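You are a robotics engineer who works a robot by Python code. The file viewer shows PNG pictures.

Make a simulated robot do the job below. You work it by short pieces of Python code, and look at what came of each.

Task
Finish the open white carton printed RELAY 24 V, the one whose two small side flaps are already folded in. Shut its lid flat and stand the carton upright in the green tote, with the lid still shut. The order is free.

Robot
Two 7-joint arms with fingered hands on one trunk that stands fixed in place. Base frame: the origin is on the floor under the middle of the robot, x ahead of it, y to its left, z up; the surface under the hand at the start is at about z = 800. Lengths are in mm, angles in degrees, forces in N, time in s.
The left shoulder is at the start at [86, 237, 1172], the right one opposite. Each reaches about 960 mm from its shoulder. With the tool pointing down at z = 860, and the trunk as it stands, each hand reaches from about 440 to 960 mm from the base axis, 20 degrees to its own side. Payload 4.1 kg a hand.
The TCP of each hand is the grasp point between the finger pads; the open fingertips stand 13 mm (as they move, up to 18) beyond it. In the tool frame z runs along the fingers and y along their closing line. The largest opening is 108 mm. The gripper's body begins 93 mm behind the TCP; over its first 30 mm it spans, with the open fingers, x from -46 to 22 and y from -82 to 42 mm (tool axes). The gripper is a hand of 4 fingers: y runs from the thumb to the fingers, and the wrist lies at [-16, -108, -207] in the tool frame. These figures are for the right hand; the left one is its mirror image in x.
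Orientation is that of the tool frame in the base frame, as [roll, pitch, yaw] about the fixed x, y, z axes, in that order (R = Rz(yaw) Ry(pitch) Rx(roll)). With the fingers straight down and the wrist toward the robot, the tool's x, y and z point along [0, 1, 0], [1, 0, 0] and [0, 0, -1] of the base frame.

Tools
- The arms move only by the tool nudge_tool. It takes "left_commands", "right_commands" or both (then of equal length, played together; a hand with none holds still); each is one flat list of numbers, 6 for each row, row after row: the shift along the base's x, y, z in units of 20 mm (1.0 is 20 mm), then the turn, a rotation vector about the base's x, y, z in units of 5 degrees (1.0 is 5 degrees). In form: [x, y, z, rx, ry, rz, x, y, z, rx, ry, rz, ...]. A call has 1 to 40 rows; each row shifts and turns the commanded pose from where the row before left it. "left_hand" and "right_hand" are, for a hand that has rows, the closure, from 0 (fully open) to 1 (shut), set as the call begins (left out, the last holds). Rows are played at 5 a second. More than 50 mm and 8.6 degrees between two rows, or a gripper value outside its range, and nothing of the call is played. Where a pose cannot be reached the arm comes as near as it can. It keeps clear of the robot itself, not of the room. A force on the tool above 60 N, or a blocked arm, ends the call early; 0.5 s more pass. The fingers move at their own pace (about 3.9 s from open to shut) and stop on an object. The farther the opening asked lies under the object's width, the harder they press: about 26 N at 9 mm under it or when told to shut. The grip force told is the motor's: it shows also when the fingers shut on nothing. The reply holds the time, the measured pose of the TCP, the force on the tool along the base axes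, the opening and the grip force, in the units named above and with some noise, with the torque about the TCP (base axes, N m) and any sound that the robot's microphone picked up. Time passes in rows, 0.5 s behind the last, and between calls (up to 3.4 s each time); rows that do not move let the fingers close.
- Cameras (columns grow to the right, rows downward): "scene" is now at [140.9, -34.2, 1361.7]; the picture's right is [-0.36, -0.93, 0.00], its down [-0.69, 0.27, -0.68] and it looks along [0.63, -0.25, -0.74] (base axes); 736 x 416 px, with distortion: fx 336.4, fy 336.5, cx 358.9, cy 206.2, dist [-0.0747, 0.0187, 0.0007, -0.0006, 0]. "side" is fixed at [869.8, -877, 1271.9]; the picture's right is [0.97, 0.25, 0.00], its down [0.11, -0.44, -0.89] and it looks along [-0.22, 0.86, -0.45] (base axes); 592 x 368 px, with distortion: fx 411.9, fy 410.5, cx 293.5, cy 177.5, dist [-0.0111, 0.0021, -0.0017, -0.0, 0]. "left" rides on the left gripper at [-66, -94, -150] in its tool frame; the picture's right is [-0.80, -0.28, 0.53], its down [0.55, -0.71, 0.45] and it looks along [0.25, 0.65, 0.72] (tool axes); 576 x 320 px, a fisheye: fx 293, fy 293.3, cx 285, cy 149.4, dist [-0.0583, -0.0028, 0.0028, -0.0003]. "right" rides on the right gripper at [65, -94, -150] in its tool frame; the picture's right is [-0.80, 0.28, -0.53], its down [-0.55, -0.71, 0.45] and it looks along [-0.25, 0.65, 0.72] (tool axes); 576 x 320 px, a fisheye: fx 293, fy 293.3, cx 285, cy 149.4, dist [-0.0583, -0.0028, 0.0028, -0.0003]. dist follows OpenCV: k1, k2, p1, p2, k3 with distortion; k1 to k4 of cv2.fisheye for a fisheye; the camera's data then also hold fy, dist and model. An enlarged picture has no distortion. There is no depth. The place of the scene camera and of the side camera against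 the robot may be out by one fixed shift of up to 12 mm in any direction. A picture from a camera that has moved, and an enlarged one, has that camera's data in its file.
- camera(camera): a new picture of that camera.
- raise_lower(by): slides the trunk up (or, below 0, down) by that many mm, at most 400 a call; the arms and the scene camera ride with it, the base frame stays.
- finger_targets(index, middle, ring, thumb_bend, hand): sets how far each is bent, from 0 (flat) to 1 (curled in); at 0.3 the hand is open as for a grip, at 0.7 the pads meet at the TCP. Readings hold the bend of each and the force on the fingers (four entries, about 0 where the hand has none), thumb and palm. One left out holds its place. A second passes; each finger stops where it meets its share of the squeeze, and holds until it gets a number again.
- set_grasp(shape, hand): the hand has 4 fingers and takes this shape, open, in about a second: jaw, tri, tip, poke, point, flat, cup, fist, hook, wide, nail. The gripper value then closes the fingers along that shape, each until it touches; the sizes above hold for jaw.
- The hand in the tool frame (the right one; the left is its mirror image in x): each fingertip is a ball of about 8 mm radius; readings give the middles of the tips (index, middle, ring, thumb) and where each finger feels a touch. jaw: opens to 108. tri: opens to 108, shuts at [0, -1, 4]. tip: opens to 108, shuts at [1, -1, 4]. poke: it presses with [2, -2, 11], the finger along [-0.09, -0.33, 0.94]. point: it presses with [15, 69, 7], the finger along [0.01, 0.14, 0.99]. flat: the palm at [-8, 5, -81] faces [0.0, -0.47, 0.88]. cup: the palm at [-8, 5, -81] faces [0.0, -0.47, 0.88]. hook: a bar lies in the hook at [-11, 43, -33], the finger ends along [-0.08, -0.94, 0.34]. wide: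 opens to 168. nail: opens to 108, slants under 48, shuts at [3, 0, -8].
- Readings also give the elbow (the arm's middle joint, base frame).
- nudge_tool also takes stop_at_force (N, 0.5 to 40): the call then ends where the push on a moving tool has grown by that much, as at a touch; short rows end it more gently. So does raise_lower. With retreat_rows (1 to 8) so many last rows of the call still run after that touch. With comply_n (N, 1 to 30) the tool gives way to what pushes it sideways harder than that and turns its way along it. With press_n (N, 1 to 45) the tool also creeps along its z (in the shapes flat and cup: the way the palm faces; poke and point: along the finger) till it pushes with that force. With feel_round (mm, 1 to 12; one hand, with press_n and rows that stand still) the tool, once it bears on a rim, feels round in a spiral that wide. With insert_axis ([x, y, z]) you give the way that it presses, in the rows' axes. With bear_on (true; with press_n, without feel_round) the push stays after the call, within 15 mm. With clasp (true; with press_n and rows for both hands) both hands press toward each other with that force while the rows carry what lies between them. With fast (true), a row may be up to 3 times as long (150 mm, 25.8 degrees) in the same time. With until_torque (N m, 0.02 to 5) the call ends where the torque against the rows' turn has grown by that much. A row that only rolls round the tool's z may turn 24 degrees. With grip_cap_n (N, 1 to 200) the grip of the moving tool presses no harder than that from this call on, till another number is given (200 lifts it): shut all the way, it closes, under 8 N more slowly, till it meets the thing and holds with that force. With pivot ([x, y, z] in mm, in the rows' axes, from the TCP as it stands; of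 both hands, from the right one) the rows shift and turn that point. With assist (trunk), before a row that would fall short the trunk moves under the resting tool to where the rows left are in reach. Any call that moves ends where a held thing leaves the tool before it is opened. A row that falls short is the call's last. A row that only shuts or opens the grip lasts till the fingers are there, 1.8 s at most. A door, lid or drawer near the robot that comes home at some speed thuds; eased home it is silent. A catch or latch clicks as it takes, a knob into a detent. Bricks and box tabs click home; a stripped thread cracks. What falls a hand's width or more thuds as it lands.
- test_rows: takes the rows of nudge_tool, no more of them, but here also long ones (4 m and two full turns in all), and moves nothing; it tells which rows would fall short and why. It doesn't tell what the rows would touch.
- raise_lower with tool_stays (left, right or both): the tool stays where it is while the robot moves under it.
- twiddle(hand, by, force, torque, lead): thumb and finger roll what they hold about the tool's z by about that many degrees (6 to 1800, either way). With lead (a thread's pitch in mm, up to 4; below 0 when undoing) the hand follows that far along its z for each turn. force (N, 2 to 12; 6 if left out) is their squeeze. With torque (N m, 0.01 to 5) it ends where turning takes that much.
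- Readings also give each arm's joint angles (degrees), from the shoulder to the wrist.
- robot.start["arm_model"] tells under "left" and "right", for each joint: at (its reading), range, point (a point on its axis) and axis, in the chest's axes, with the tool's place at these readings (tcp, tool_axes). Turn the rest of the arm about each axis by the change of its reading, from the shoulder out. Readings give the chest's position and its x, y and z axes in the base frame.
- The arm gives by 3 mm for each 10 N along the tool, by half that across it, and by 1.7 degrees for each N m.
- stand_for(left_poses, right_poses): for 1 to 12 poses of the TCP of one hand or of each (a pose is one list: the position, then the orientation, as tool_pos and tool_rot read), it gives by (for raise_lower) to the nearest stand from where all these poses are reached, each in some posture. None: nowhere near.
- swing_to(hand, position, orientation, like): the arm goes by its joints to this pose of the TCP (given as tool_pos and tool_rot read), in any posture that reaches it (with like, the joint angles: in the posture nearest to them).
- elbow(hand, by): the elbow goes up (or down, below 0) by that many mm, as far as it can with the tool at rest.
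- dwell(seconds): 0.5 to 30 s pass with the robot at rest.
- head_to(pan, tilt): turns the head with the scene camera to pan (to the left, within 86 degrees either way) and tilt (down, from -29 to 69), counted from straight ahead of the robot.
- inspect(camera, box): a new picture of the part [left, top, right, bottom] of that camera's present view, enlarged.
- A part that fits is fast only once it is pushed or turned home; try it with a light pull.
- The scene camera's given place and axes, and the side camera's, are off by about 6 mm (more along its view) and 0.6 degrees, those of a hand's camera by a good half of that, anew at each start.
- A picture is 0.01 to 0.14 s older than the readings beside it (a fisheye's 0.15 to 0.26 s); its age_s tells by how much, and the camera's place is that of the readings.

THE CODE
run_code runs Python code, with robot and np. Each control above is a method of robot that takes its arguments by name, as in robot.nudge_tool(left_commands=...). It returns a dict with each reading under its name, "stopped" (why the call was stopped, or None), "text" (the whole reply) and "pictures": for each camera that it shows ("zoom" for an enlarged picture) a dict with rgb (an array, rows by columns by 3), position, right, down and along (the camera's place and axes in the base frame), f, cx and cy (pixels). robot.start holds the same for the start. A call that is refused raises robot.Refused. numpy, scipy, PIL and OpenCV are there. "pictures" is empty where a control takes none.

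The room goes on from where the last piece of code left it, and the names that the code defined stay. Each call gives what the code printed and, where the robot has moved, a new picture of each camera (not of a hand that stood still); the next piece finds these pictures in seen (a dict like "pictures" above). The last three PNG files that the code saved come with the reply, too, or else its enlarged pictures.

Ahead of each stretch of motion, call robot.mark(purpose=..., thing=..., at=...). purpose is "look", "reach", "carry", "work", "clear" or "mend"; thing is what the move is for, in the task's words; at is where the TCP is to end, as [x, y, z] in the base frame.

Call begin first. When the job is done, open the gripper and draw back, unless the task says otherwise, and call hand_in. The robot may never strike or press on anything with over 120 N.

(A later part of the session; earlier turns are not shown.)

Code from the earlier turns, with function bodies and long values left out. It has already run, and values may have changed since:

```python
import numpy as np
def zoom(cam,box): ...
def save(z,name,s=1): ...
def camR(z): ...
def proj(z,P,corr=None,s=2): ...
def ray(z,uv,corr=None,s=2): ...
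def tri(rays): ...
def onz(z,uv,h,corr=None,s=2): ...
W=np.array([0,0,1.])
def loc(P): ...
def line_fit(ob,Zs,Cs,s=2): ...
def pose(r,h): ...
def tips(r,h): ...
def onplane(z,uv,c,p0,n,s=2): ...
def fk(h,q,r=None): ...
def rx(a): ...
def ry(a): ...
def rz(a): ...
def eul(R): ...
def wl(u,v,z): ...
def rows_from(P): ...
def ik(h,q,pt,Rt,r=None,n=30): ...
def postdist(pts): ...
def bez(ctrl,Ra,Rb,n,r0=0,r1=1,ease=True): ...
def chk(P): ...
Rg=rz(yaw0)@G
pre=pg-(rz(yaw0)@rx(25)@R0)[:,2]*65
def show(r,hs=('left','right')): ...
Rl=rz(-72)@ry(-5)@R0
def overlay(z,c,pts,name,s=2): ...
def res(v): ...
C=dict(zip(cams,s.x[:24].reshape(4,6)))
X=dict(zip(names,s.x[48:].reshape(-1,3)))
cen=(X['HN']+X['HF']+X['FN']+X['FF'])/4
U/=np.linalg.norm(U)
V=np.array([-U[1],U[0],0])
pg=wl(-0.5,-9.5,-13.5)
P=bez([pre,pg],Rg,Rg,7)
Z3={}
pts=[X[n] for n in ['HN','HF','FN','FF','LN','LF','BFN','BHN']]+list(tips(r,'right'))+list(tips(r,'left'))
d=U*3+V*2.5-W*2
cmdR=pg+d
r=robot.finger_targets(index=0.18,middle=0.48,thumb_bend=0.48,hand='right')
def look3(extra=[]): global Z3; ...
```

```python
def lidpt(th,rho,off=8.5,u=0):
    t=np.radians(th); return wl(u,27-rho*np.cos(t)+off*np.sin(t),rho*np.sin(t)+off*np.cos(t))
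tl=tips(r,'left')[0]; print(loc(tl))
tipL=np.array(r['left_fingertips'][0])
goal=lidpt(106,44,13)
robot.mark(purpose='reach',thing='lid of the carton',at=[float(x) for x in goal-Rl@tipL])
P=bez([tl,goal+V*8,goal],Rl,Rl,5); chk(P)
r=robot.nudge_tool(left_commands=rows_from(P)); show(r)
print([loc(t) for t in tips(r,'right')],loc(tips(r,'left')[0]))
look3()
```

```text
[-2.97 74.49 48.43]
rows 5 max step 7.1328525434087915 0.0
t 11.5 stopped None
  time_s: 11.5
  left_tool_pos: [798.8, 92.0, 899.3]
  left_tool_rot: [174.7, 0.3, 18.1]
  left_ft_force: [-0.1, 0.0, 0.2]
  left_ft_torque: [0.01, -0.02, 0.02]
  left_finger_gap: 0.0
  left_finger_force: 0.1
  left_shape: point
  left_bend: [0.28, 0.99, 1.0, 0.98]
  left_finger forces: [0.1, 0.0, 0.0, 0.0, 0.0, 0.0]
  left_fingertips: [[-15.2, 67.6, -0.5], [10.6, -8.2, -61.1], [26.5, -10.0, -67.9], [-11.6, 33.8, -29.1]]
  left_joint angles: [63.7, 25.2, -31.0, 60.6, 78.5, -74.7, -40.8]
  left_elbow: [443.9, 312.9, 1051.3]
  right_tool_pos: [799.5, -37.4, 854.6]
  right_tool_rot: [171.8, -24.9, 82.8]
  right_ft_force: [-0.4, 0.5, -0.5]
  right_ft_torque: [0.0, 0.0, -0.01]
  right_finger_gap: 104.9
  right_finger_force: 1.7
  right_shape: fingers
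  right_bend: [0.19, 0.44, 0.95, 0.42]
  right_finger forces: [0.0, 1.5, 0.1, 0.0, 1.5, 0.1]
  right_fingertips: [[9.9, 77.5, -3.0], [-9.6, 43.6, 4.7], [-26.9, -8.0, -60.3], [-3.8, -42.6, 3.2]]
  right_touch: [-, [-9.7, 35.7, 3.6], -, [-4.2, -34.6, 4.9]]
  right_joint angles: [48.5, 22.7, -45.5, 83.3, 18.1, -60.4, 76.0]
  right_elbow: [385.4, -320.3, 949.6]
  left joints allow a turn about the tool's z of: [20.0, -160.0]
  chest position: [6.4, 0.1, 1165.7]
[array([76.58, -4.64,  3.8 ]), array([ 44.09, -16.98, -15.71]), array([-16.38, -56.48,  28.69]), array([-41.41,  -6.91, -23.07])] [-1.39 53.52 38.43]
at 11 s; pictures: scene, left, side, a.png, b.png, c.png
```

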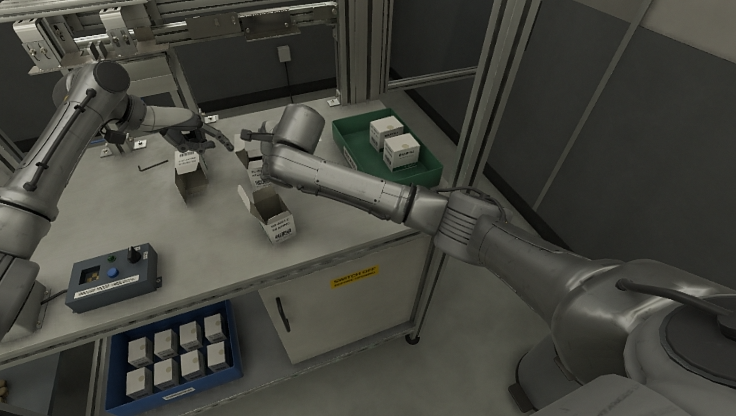

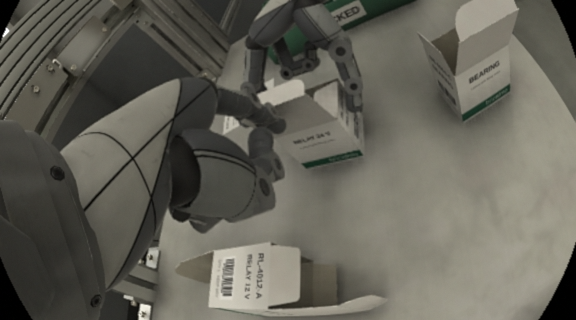

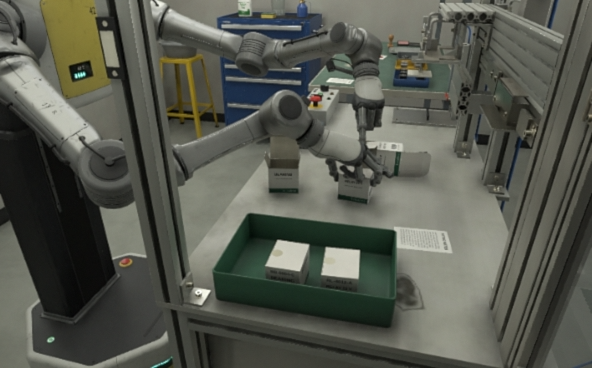

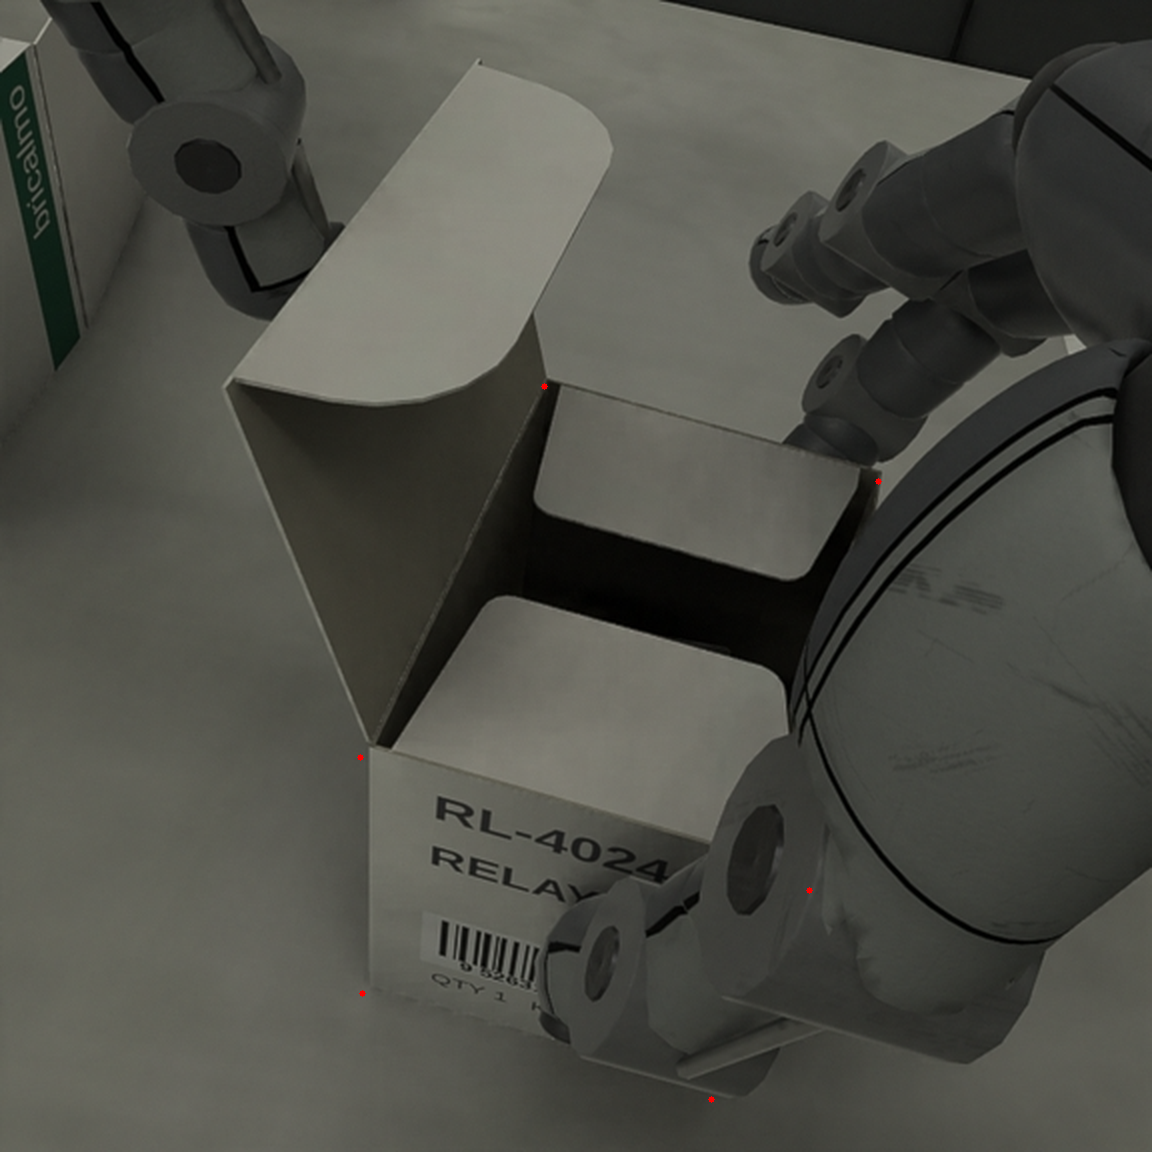

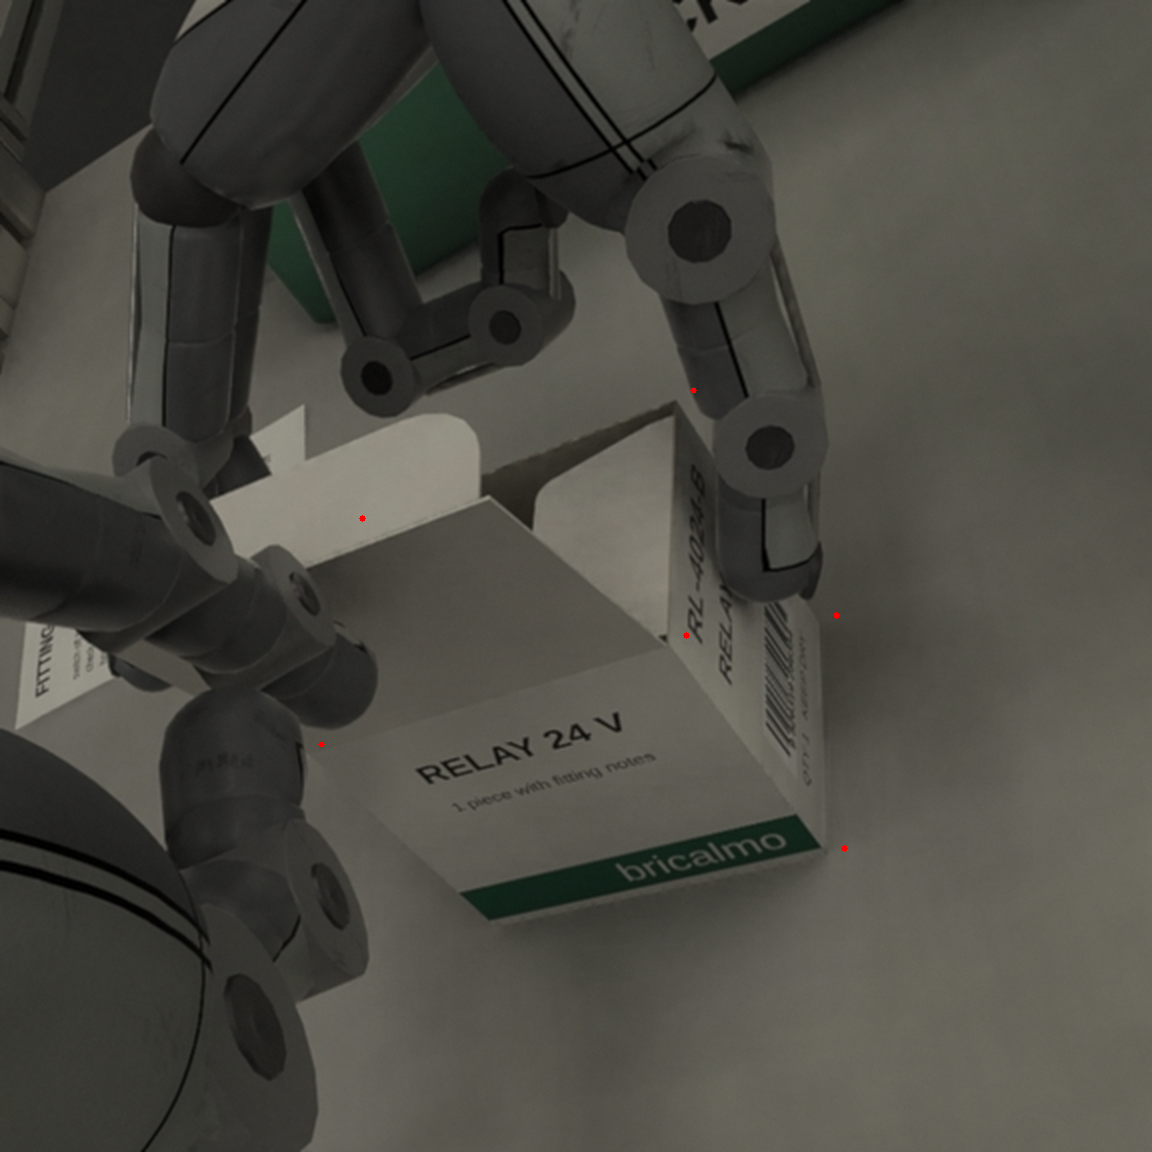

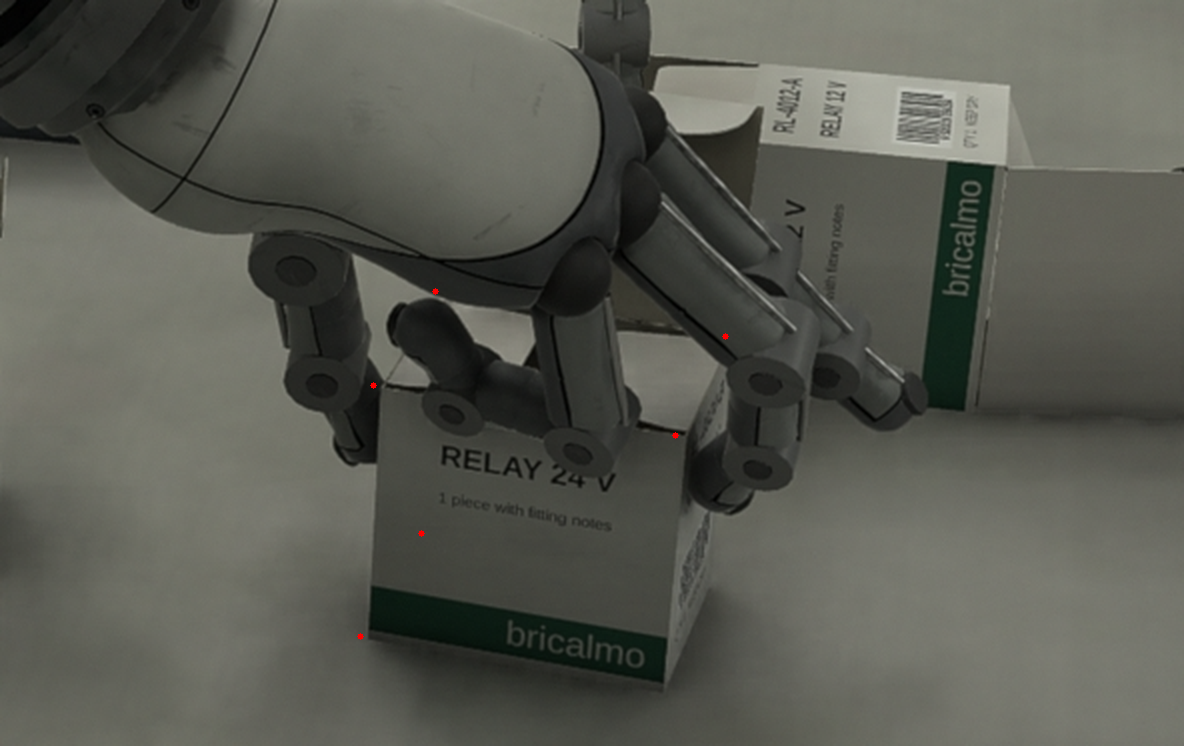

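```python
cen=cen+U*1.8
for n in ['HN','HF','FN','FF','BFN','BHN']: X[n]=X[n]+U*1.8
tl=tips(r,'left')[0]
path=[tl]+[lidpt(th,44) for th in np.linspace(106,38,14)]
robot.mark(purpose='work',thing='lid of the carton',at=[float(x) for x in lidpt(0,44)-Rl@tipL])
P=[(p,Rl) for p in path]; chk(P)
r=robot.nudge_tool(left_commands=rows_from(P),stop_at_force=3); show(r)
print([loc(t) for t in tips(r,'right')],loc(tips(r,'left')[0]),loc(path[-1]))
look3()
```

```text
rows 14 max step 7.158585215128309 0.0
t 14.8 stopped None
  time_s: 14.8
  left_tool_pos: [795.7, 33.9, 896.2]
  left_tool_rot: [174.7, 0.3, 18.1]
  left_ft_force: [0.5, -0.3, -0.5]
  left_ft_torque: [-0.02, -0.04, 0.01]
  left_finger_gap: 0.0
  left_finger_force: 0.0
  left_shape: point
  left_bend: [0.28, 0.99, 1.0, 0.98]
  left_finger forces: [0.0, 0.0, 0.0, 0.0, 0.0, 0.1]
  left_fingertips: [[-15.2, 67.6, -0.5], [10.6, -8.2, -61.1], [26.5, -10.0, -67.9], [-11.6, 33.8, -29.1]]
  left_joint angles: [65.0, 20.5, -32.9, 59.9, 75.4, -72.2, -37.2]
  left_elbow: [450.8, 283.0, 1049.0]
  right_tool_pos: [799.5, -37.6, 854.6]
  right_tool_rot: [171.8, -24.9, 82.8]
  right_ft_force: [0.2, 0.0, 0.4]
  right_ft_torque: [0.05, -0.03, 0.0]
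  right_finger_gap: 104.6
  right_finger_force: 1.0
  right_shape: fingers
  right_bend: [0.19, 0.44, 0.95, 0.42]
  right_finger forces: [0.0, 1.3, 0.0, 0.0, 1.4, 0.0]
  right_fingertips: [[9.9, 77.5, -3.0], [-9.6, 43.6, 4.7], [-26.9, -8.0, -60.3], [-3.8, -42.6, 3.2]]
  right_touch: [-, [-10.2, 35.8, 3.8], -, [-3.9, -34.1, 5.8]]
  right_joint angles: [48.5, 22.7, -45.5, 83.3, 18.1, -60.4, 76.0]
  right_elbow: [385.4, -320.3, 949.6]
  left joints allow a turn about the tool's z of: [20.0, -90.0]
  chest position: [6.4, -0.3, 1165.7]
[array([74.81, -4.84,  3.8 ]), array([ 42.31, -17.18, -15.71]), array([-18.15, -56.68,  28.69]), array([-43.19,  -7.11, -23.07])] [ 0.83 -4.52 35.33] [-0.   -2.44 33.79]
at 15 s; pictures: scene, left, side, a.png, b.png, c.png
```

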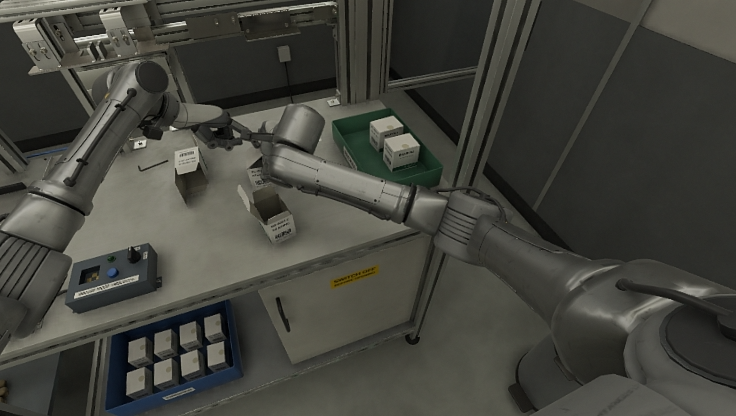

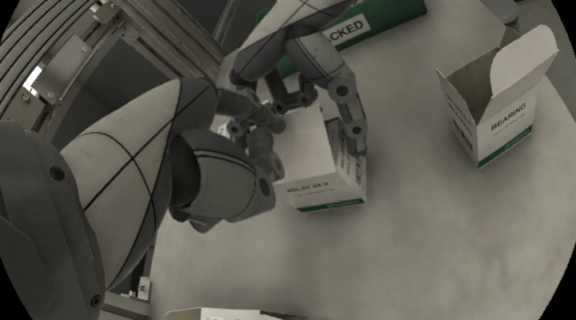

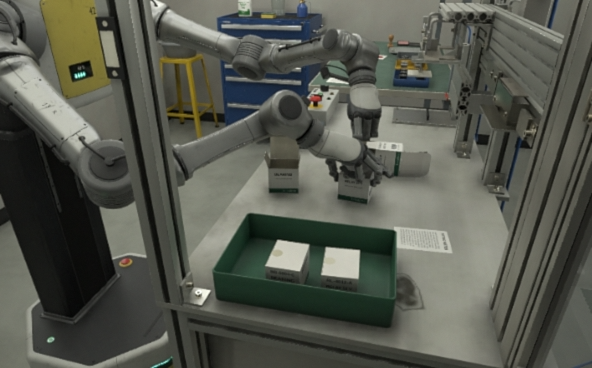

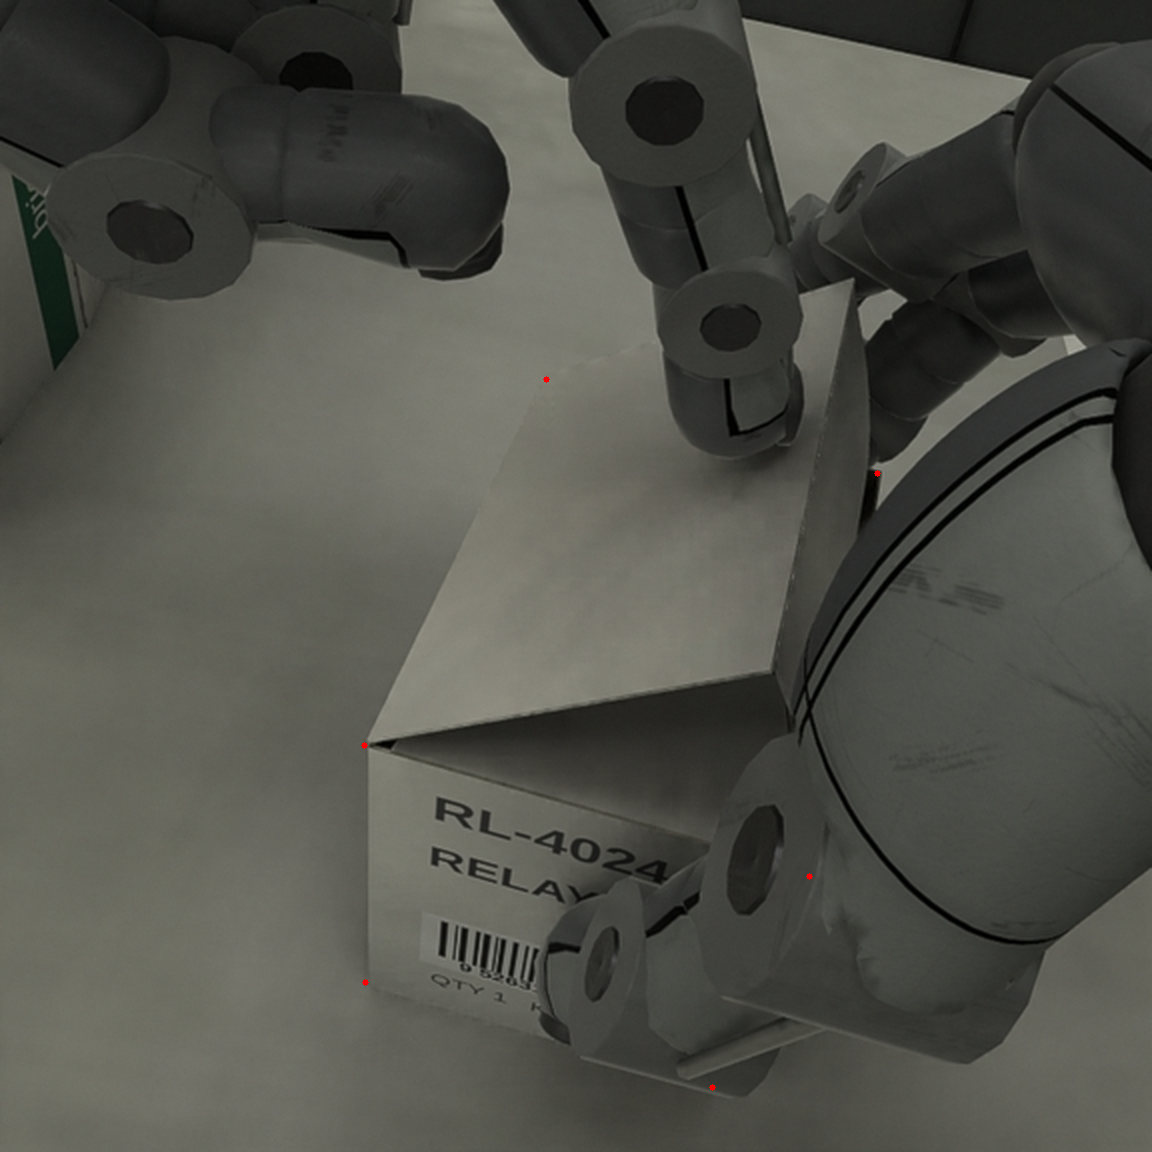

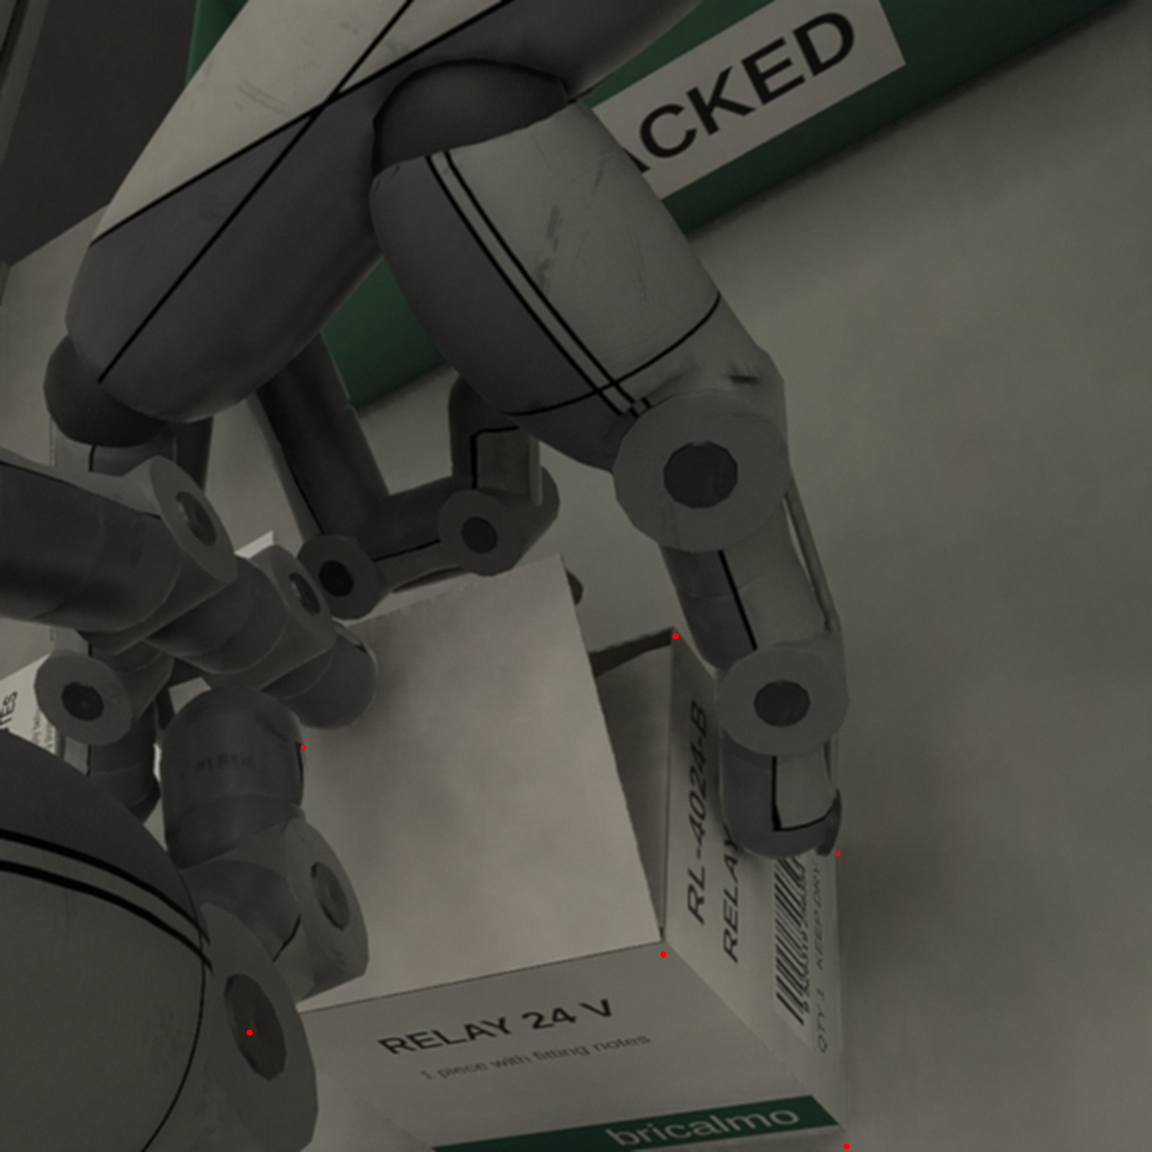

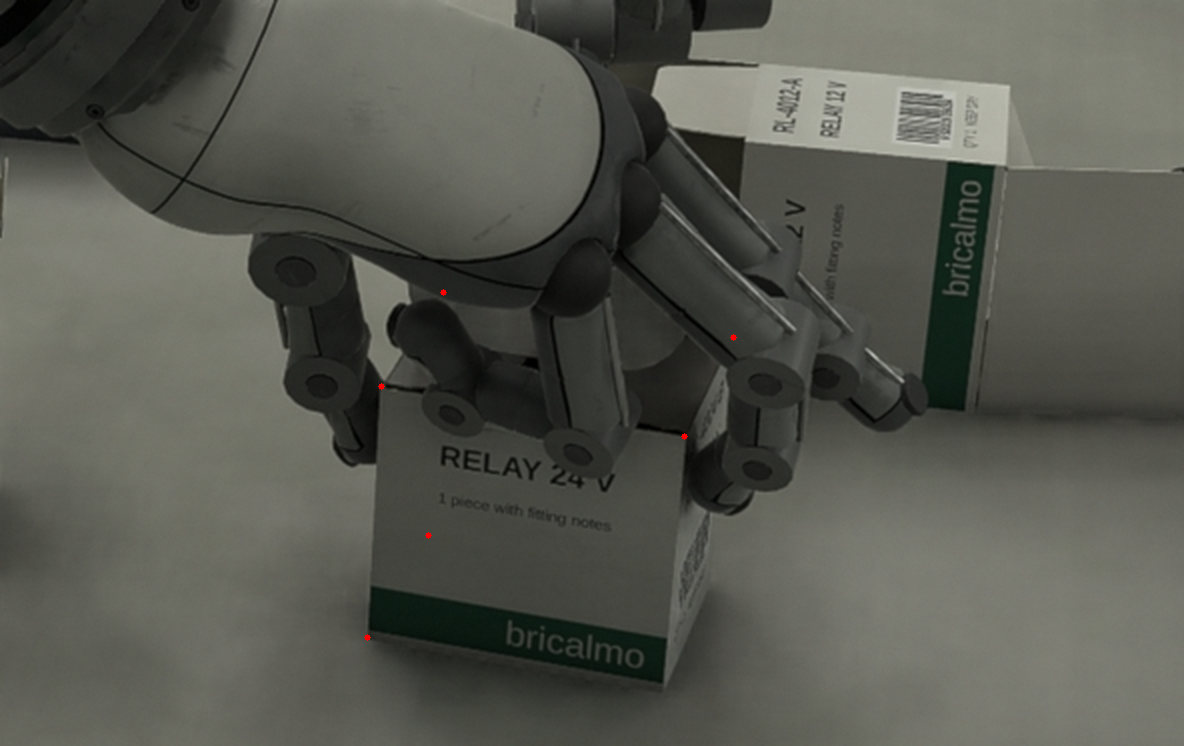

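```python
def lidang(z,uv,u,hinge_uv):
    a=loc(onplane(z,uv,C['right'],wl(u,0,0),U)); h=loc(onplane(z,hinge_uv,C['right'],wl(u,0,0),U)); d=a-h
    return np.degrees(np.arctan2(d[2],-d[1])),np.linalg.norm(d)
print(lidang(Z3['right'],(773,672),-34.5,(368,744)))
tl=tips(r,'left')[0]
path=[tl]+[lidpt(th,45,9.5) for th in np.linspace(33,15,8)]
P=[(p,Rl) for p in path]; chk(P)
r=robot.nudge_tool(left_commands=rows_from(P),stop_at_force=2); show(r)
print([loc(t) for t in tips(r,'right')],loc(tips(r,'left')[0]),loc(path[-1]))
look3()
```

```text
(np.float64(39.404495636584194), np.float64(54.331064651616735))
rows 8 max step 3.1546174903850654 0.0
t 16.9 stopped None
  time_s: 16.9
  left_tool_pos: [793.4, 26.0, 881.3]
  left_tool_rot: [174.6, 0.3, 18.2]
  left_ft_force: [0.8, -0.6, 0.3]
  left_ft_torque: [-0.04, 0.02, -0.03]
  left_finger_gap: 0.0
  left_finger_force: 0.2
  left_shape: point
  left_bend: [0.28, 0.99, 1.0, 0.98]
  left_finger forces: [0.2, 0.0, 0.0, 0.1, 0.0, 0.0]
  left_fingertips: [[-15.2, 67.6, -0.5], [10.6, -8.2, -61.1], [26.5, -10.0, -67.9], [-11.6, 33.8, -29.1]]
  left_joint angles: [64.1, 19.4, -33.3, 59.5, 74.7, -70.9, -37.4]
  left_elbow: [445.9, 276.0, 1040.3]
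  right_tool_pos: [799.5, -37.6, 854.6]
  right_tool_rot: [171.8, -24.9, 82.8]
  right_ft_force: [-0.4, 0.2, -0.1]
  right_ft_torque: [0.0, 0.0, 0.0]
  right_finger_gap: 104.7
  right_finger_force: 1.5
  right_shape: fingers
  right_bend: [0.19, 0.44, 0.95, 0.42]
  right_finger forces: [0.1, 1.3, 0.1, 0.0, 1.4, 0.0]
  right_fingertips: [[9.9, 77.5, -3.0], [-9.6, 43.6, 4.7], [-26.9, -8.0, -60.3], [-3.8, -42.6, 3.2]]
  right_touch: [-, [-10.0, 36.1, 4.0], -, [-4.2, -35.2, 5.2]]
  right_joint angles: [48.5, 22.7, -45.5, 83.3, 18.1, -60.4, 76.0]
  right_elbow: [385.4, -320.3, 949.6]
  left joints allow a turn about the tool's z of: [20.0, -80.0]
  chest position: [6.3, -0.2, 1165.7]
[array([74.81, -4.84,  3.8 ]), array([ 42.31, -17.18, -15.71]), array([-18.15, -56.68,  28.69]), array([-43.19,  -7.11, -23.07])] [ -0.37 -12.61  20.55] [ -0.   -14.01  20.82]
at 17 s; pictures: scene, left, side, a.png, b.png, c.png
```

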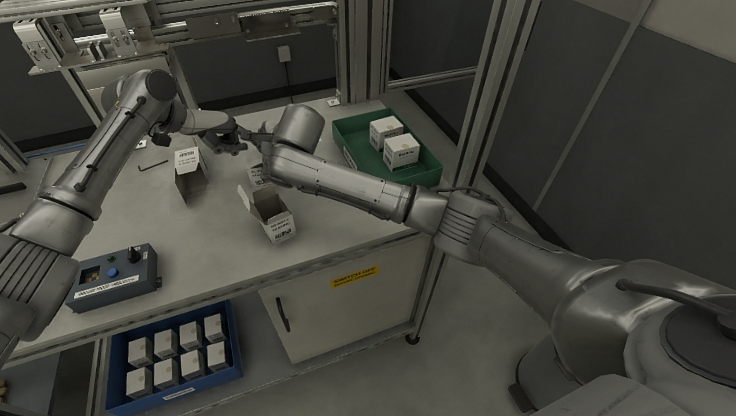

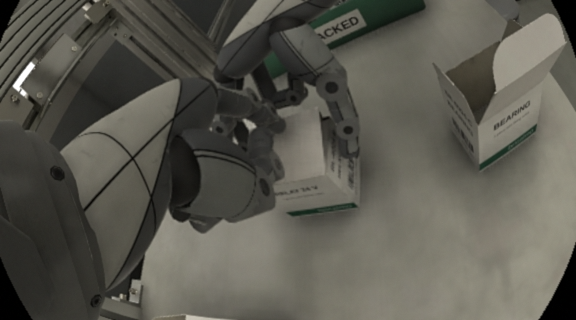

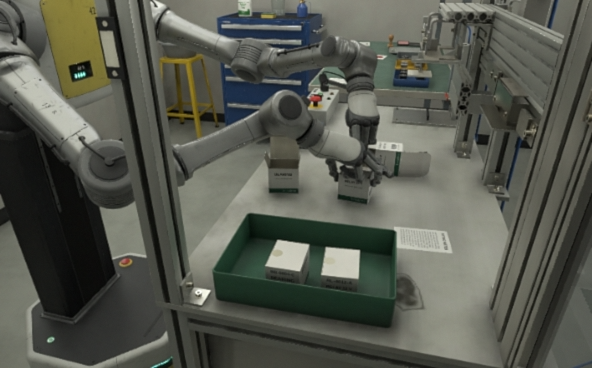

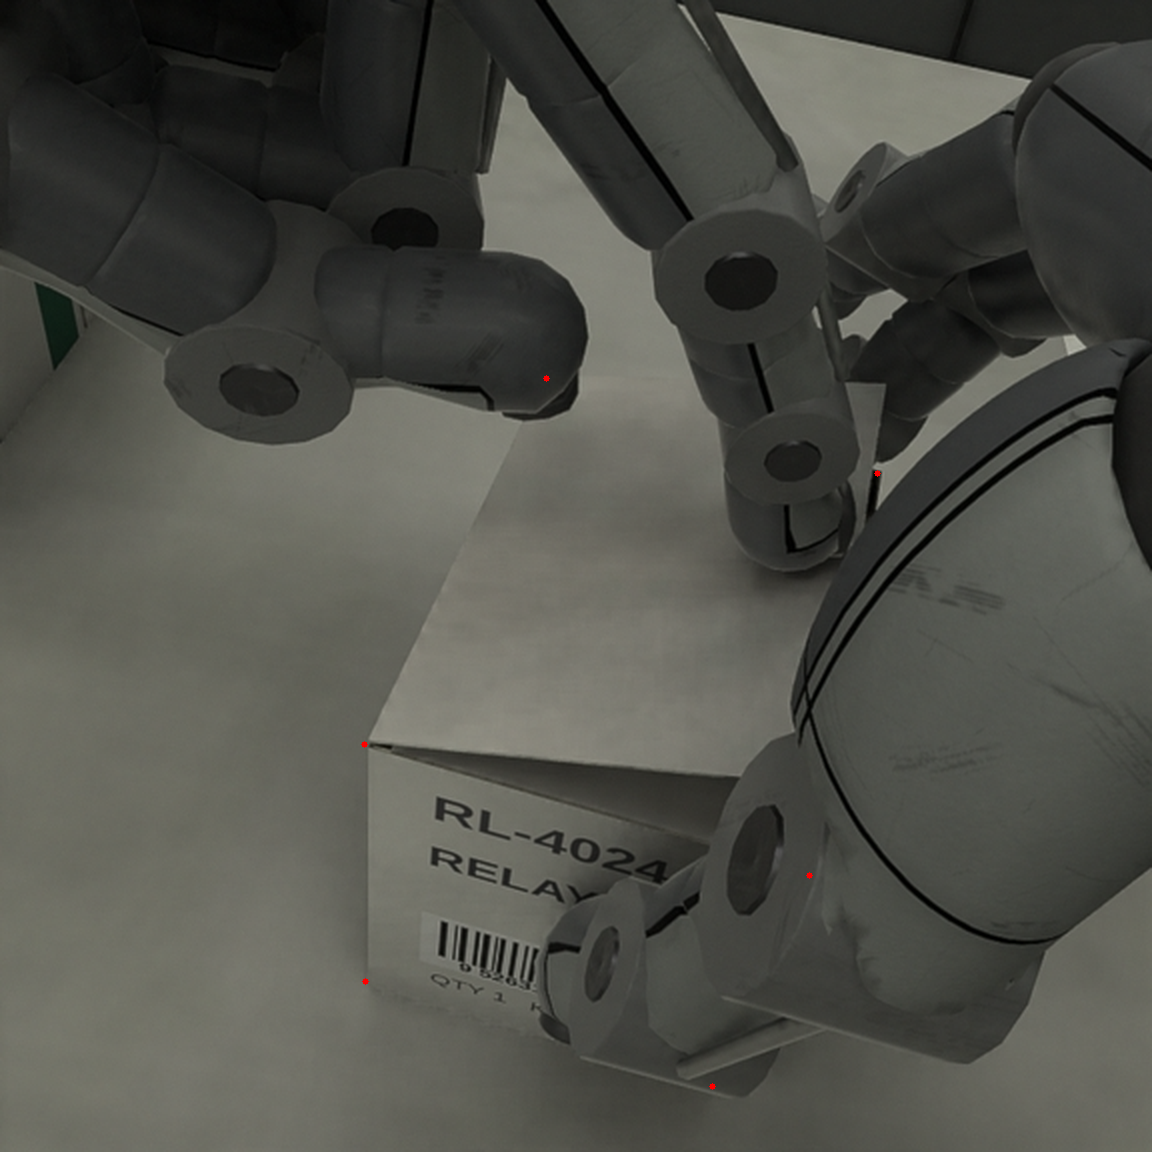

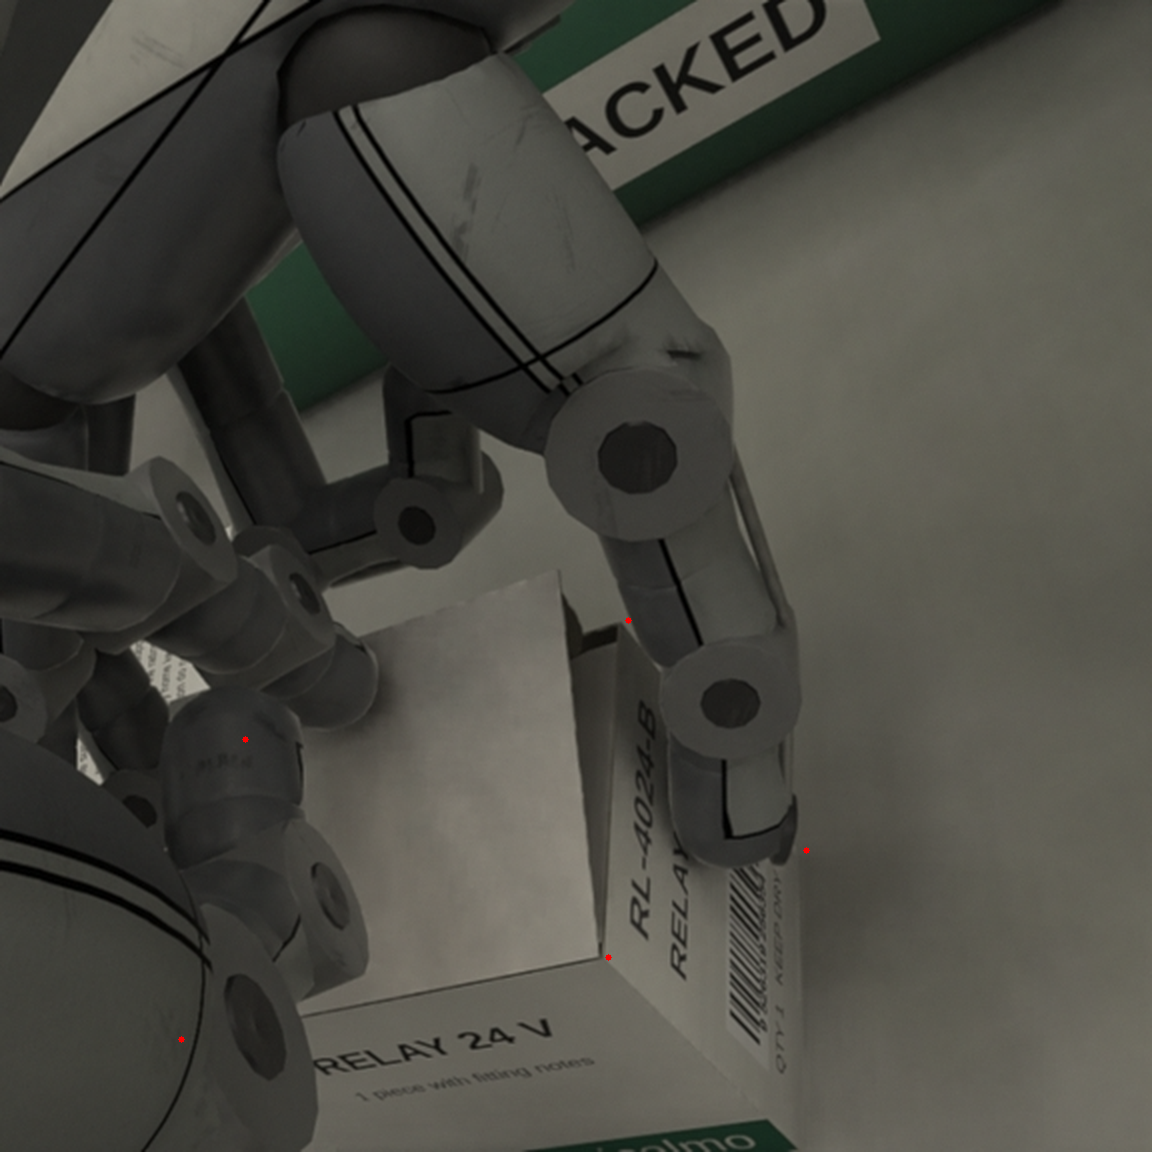

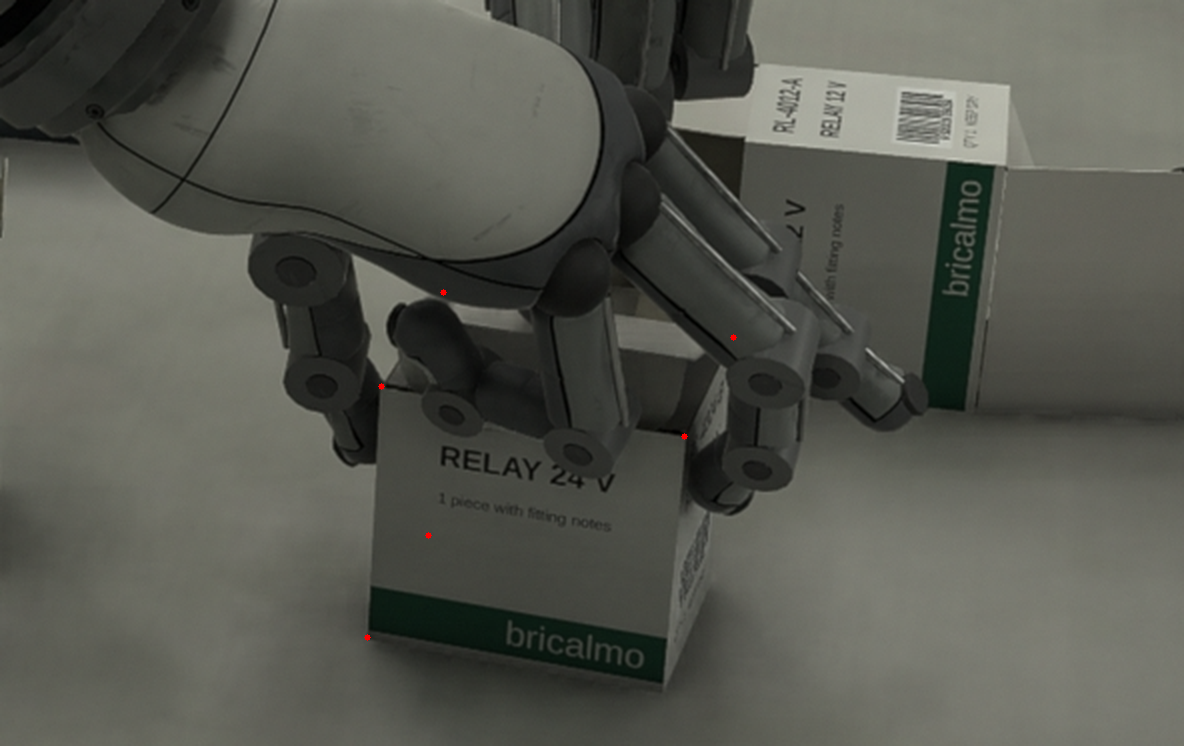

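```python
print(lidang(Z3['right'],(735,777),-34.5,(368,744)))
tl=tips(r,'left')[0]
dz=np.cumsum([0,2,2,2,1.5,1.5,1,1,1,0.7,0.7,0.6,0.5,0.5,0.5,0.5])
path=[tl-W*d-V*min(d,11)*0.3 for d in dz]
P=[(p,Rl) for p in path]; chk(P)
r=robot.nudge_tool(left_commands=rows_from(P),stop_at_force=4); show(r)
print([loc(t) for t in tips(r,'right')],loc(tips(r,'left')[0]),loc(path[-1]))
look3()
```

```text
(np.float64(19.61419396975825), np.float64(44.5137412208964))
rows 15 max step 2.088061301782111 0.0
t 20.1 stopped None
  time_s: 20.1
  left_tool_pos: [793.1, 23.9, 866.1]
  left_tool_rot: [174.5, 0.3, 18.1]
  left_ft_force: [0.6, 1.0, 1.9]
  left_ft_torque: [-0.15, -0.06, 0.02]
  left_finger_gap: 0.0
  left_finger_force: 0.1
  left_shape: point
  left_bend: [0.27, 0.99, 1.0, 0.98]
  left_finger forces: [2.4, 0.0, 0.0, 0.0, 0.1, 0.0]
  left_fingertips: [[-15.2, 67.6, -0.5], [10.6, -8.2, -61.1], [26.5, -10.0, -67.9], [-11.6, 33.8, -29.1]]
  left_touch: [[-15.3, 68.1, 6.1], -, -, -]
  left_joint angles: [63.4, 18.6, -33.5, 58.3, 74.4, -69.7, -38.5]
  left_elbow: [443.6, 271.0, 1032.0]
  right_tool_pos: [799.5, -37.6, 854.6]
  right_tool_rot: [171.8, -24.9, 82.8]
  right_ft_force: [0.8, -0.2, -0.5]
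  right_ft_torque: [0.03, 0.03, -0.04]
  right_finger_gap: 105.2
  right_finger_force: 2.1
  right_shape: fingers
  right_bend: [0.19, 0.44, 0.95, 0.42]
  right_finger forces: [0.1, 1.4, 0.0, 0.0, 1.4, 0.1]
  right_fingertips: [[9.8, 77.0, -3.8], [-9.6, 43.6, 4.7], [-26.9, -8.0, -60.3], [-3.8, -42.6, 3.2]]
  right_touch: [-, [-10.0, 35.8, 4.2], -, [-3.3, -34.5, 4.6]]
  right_joint angles: [48.5, 22.6, -45.5, 83.3, 18.1, -60.3, 76.0]
  right_elbow: [385.4, -320.3, 949.6]
  left joints allow a turn about the tool's z of: [10.0, -70.0]
  chest position: [6.1, -0.2, 1165.7]
[array([74.2 , -5.23,  4.41]), array([ 42.31, -17.18, -15.71]), array([-18.15, -56.68,  28.69]), array([-43.19,  -7.11, -23.07])] [ -0.54 -14.74   5.47] [ -0.37 -15.91   4.55]
at 20 s; pictures: scene, left, side, a.png, b.png, c.png
```

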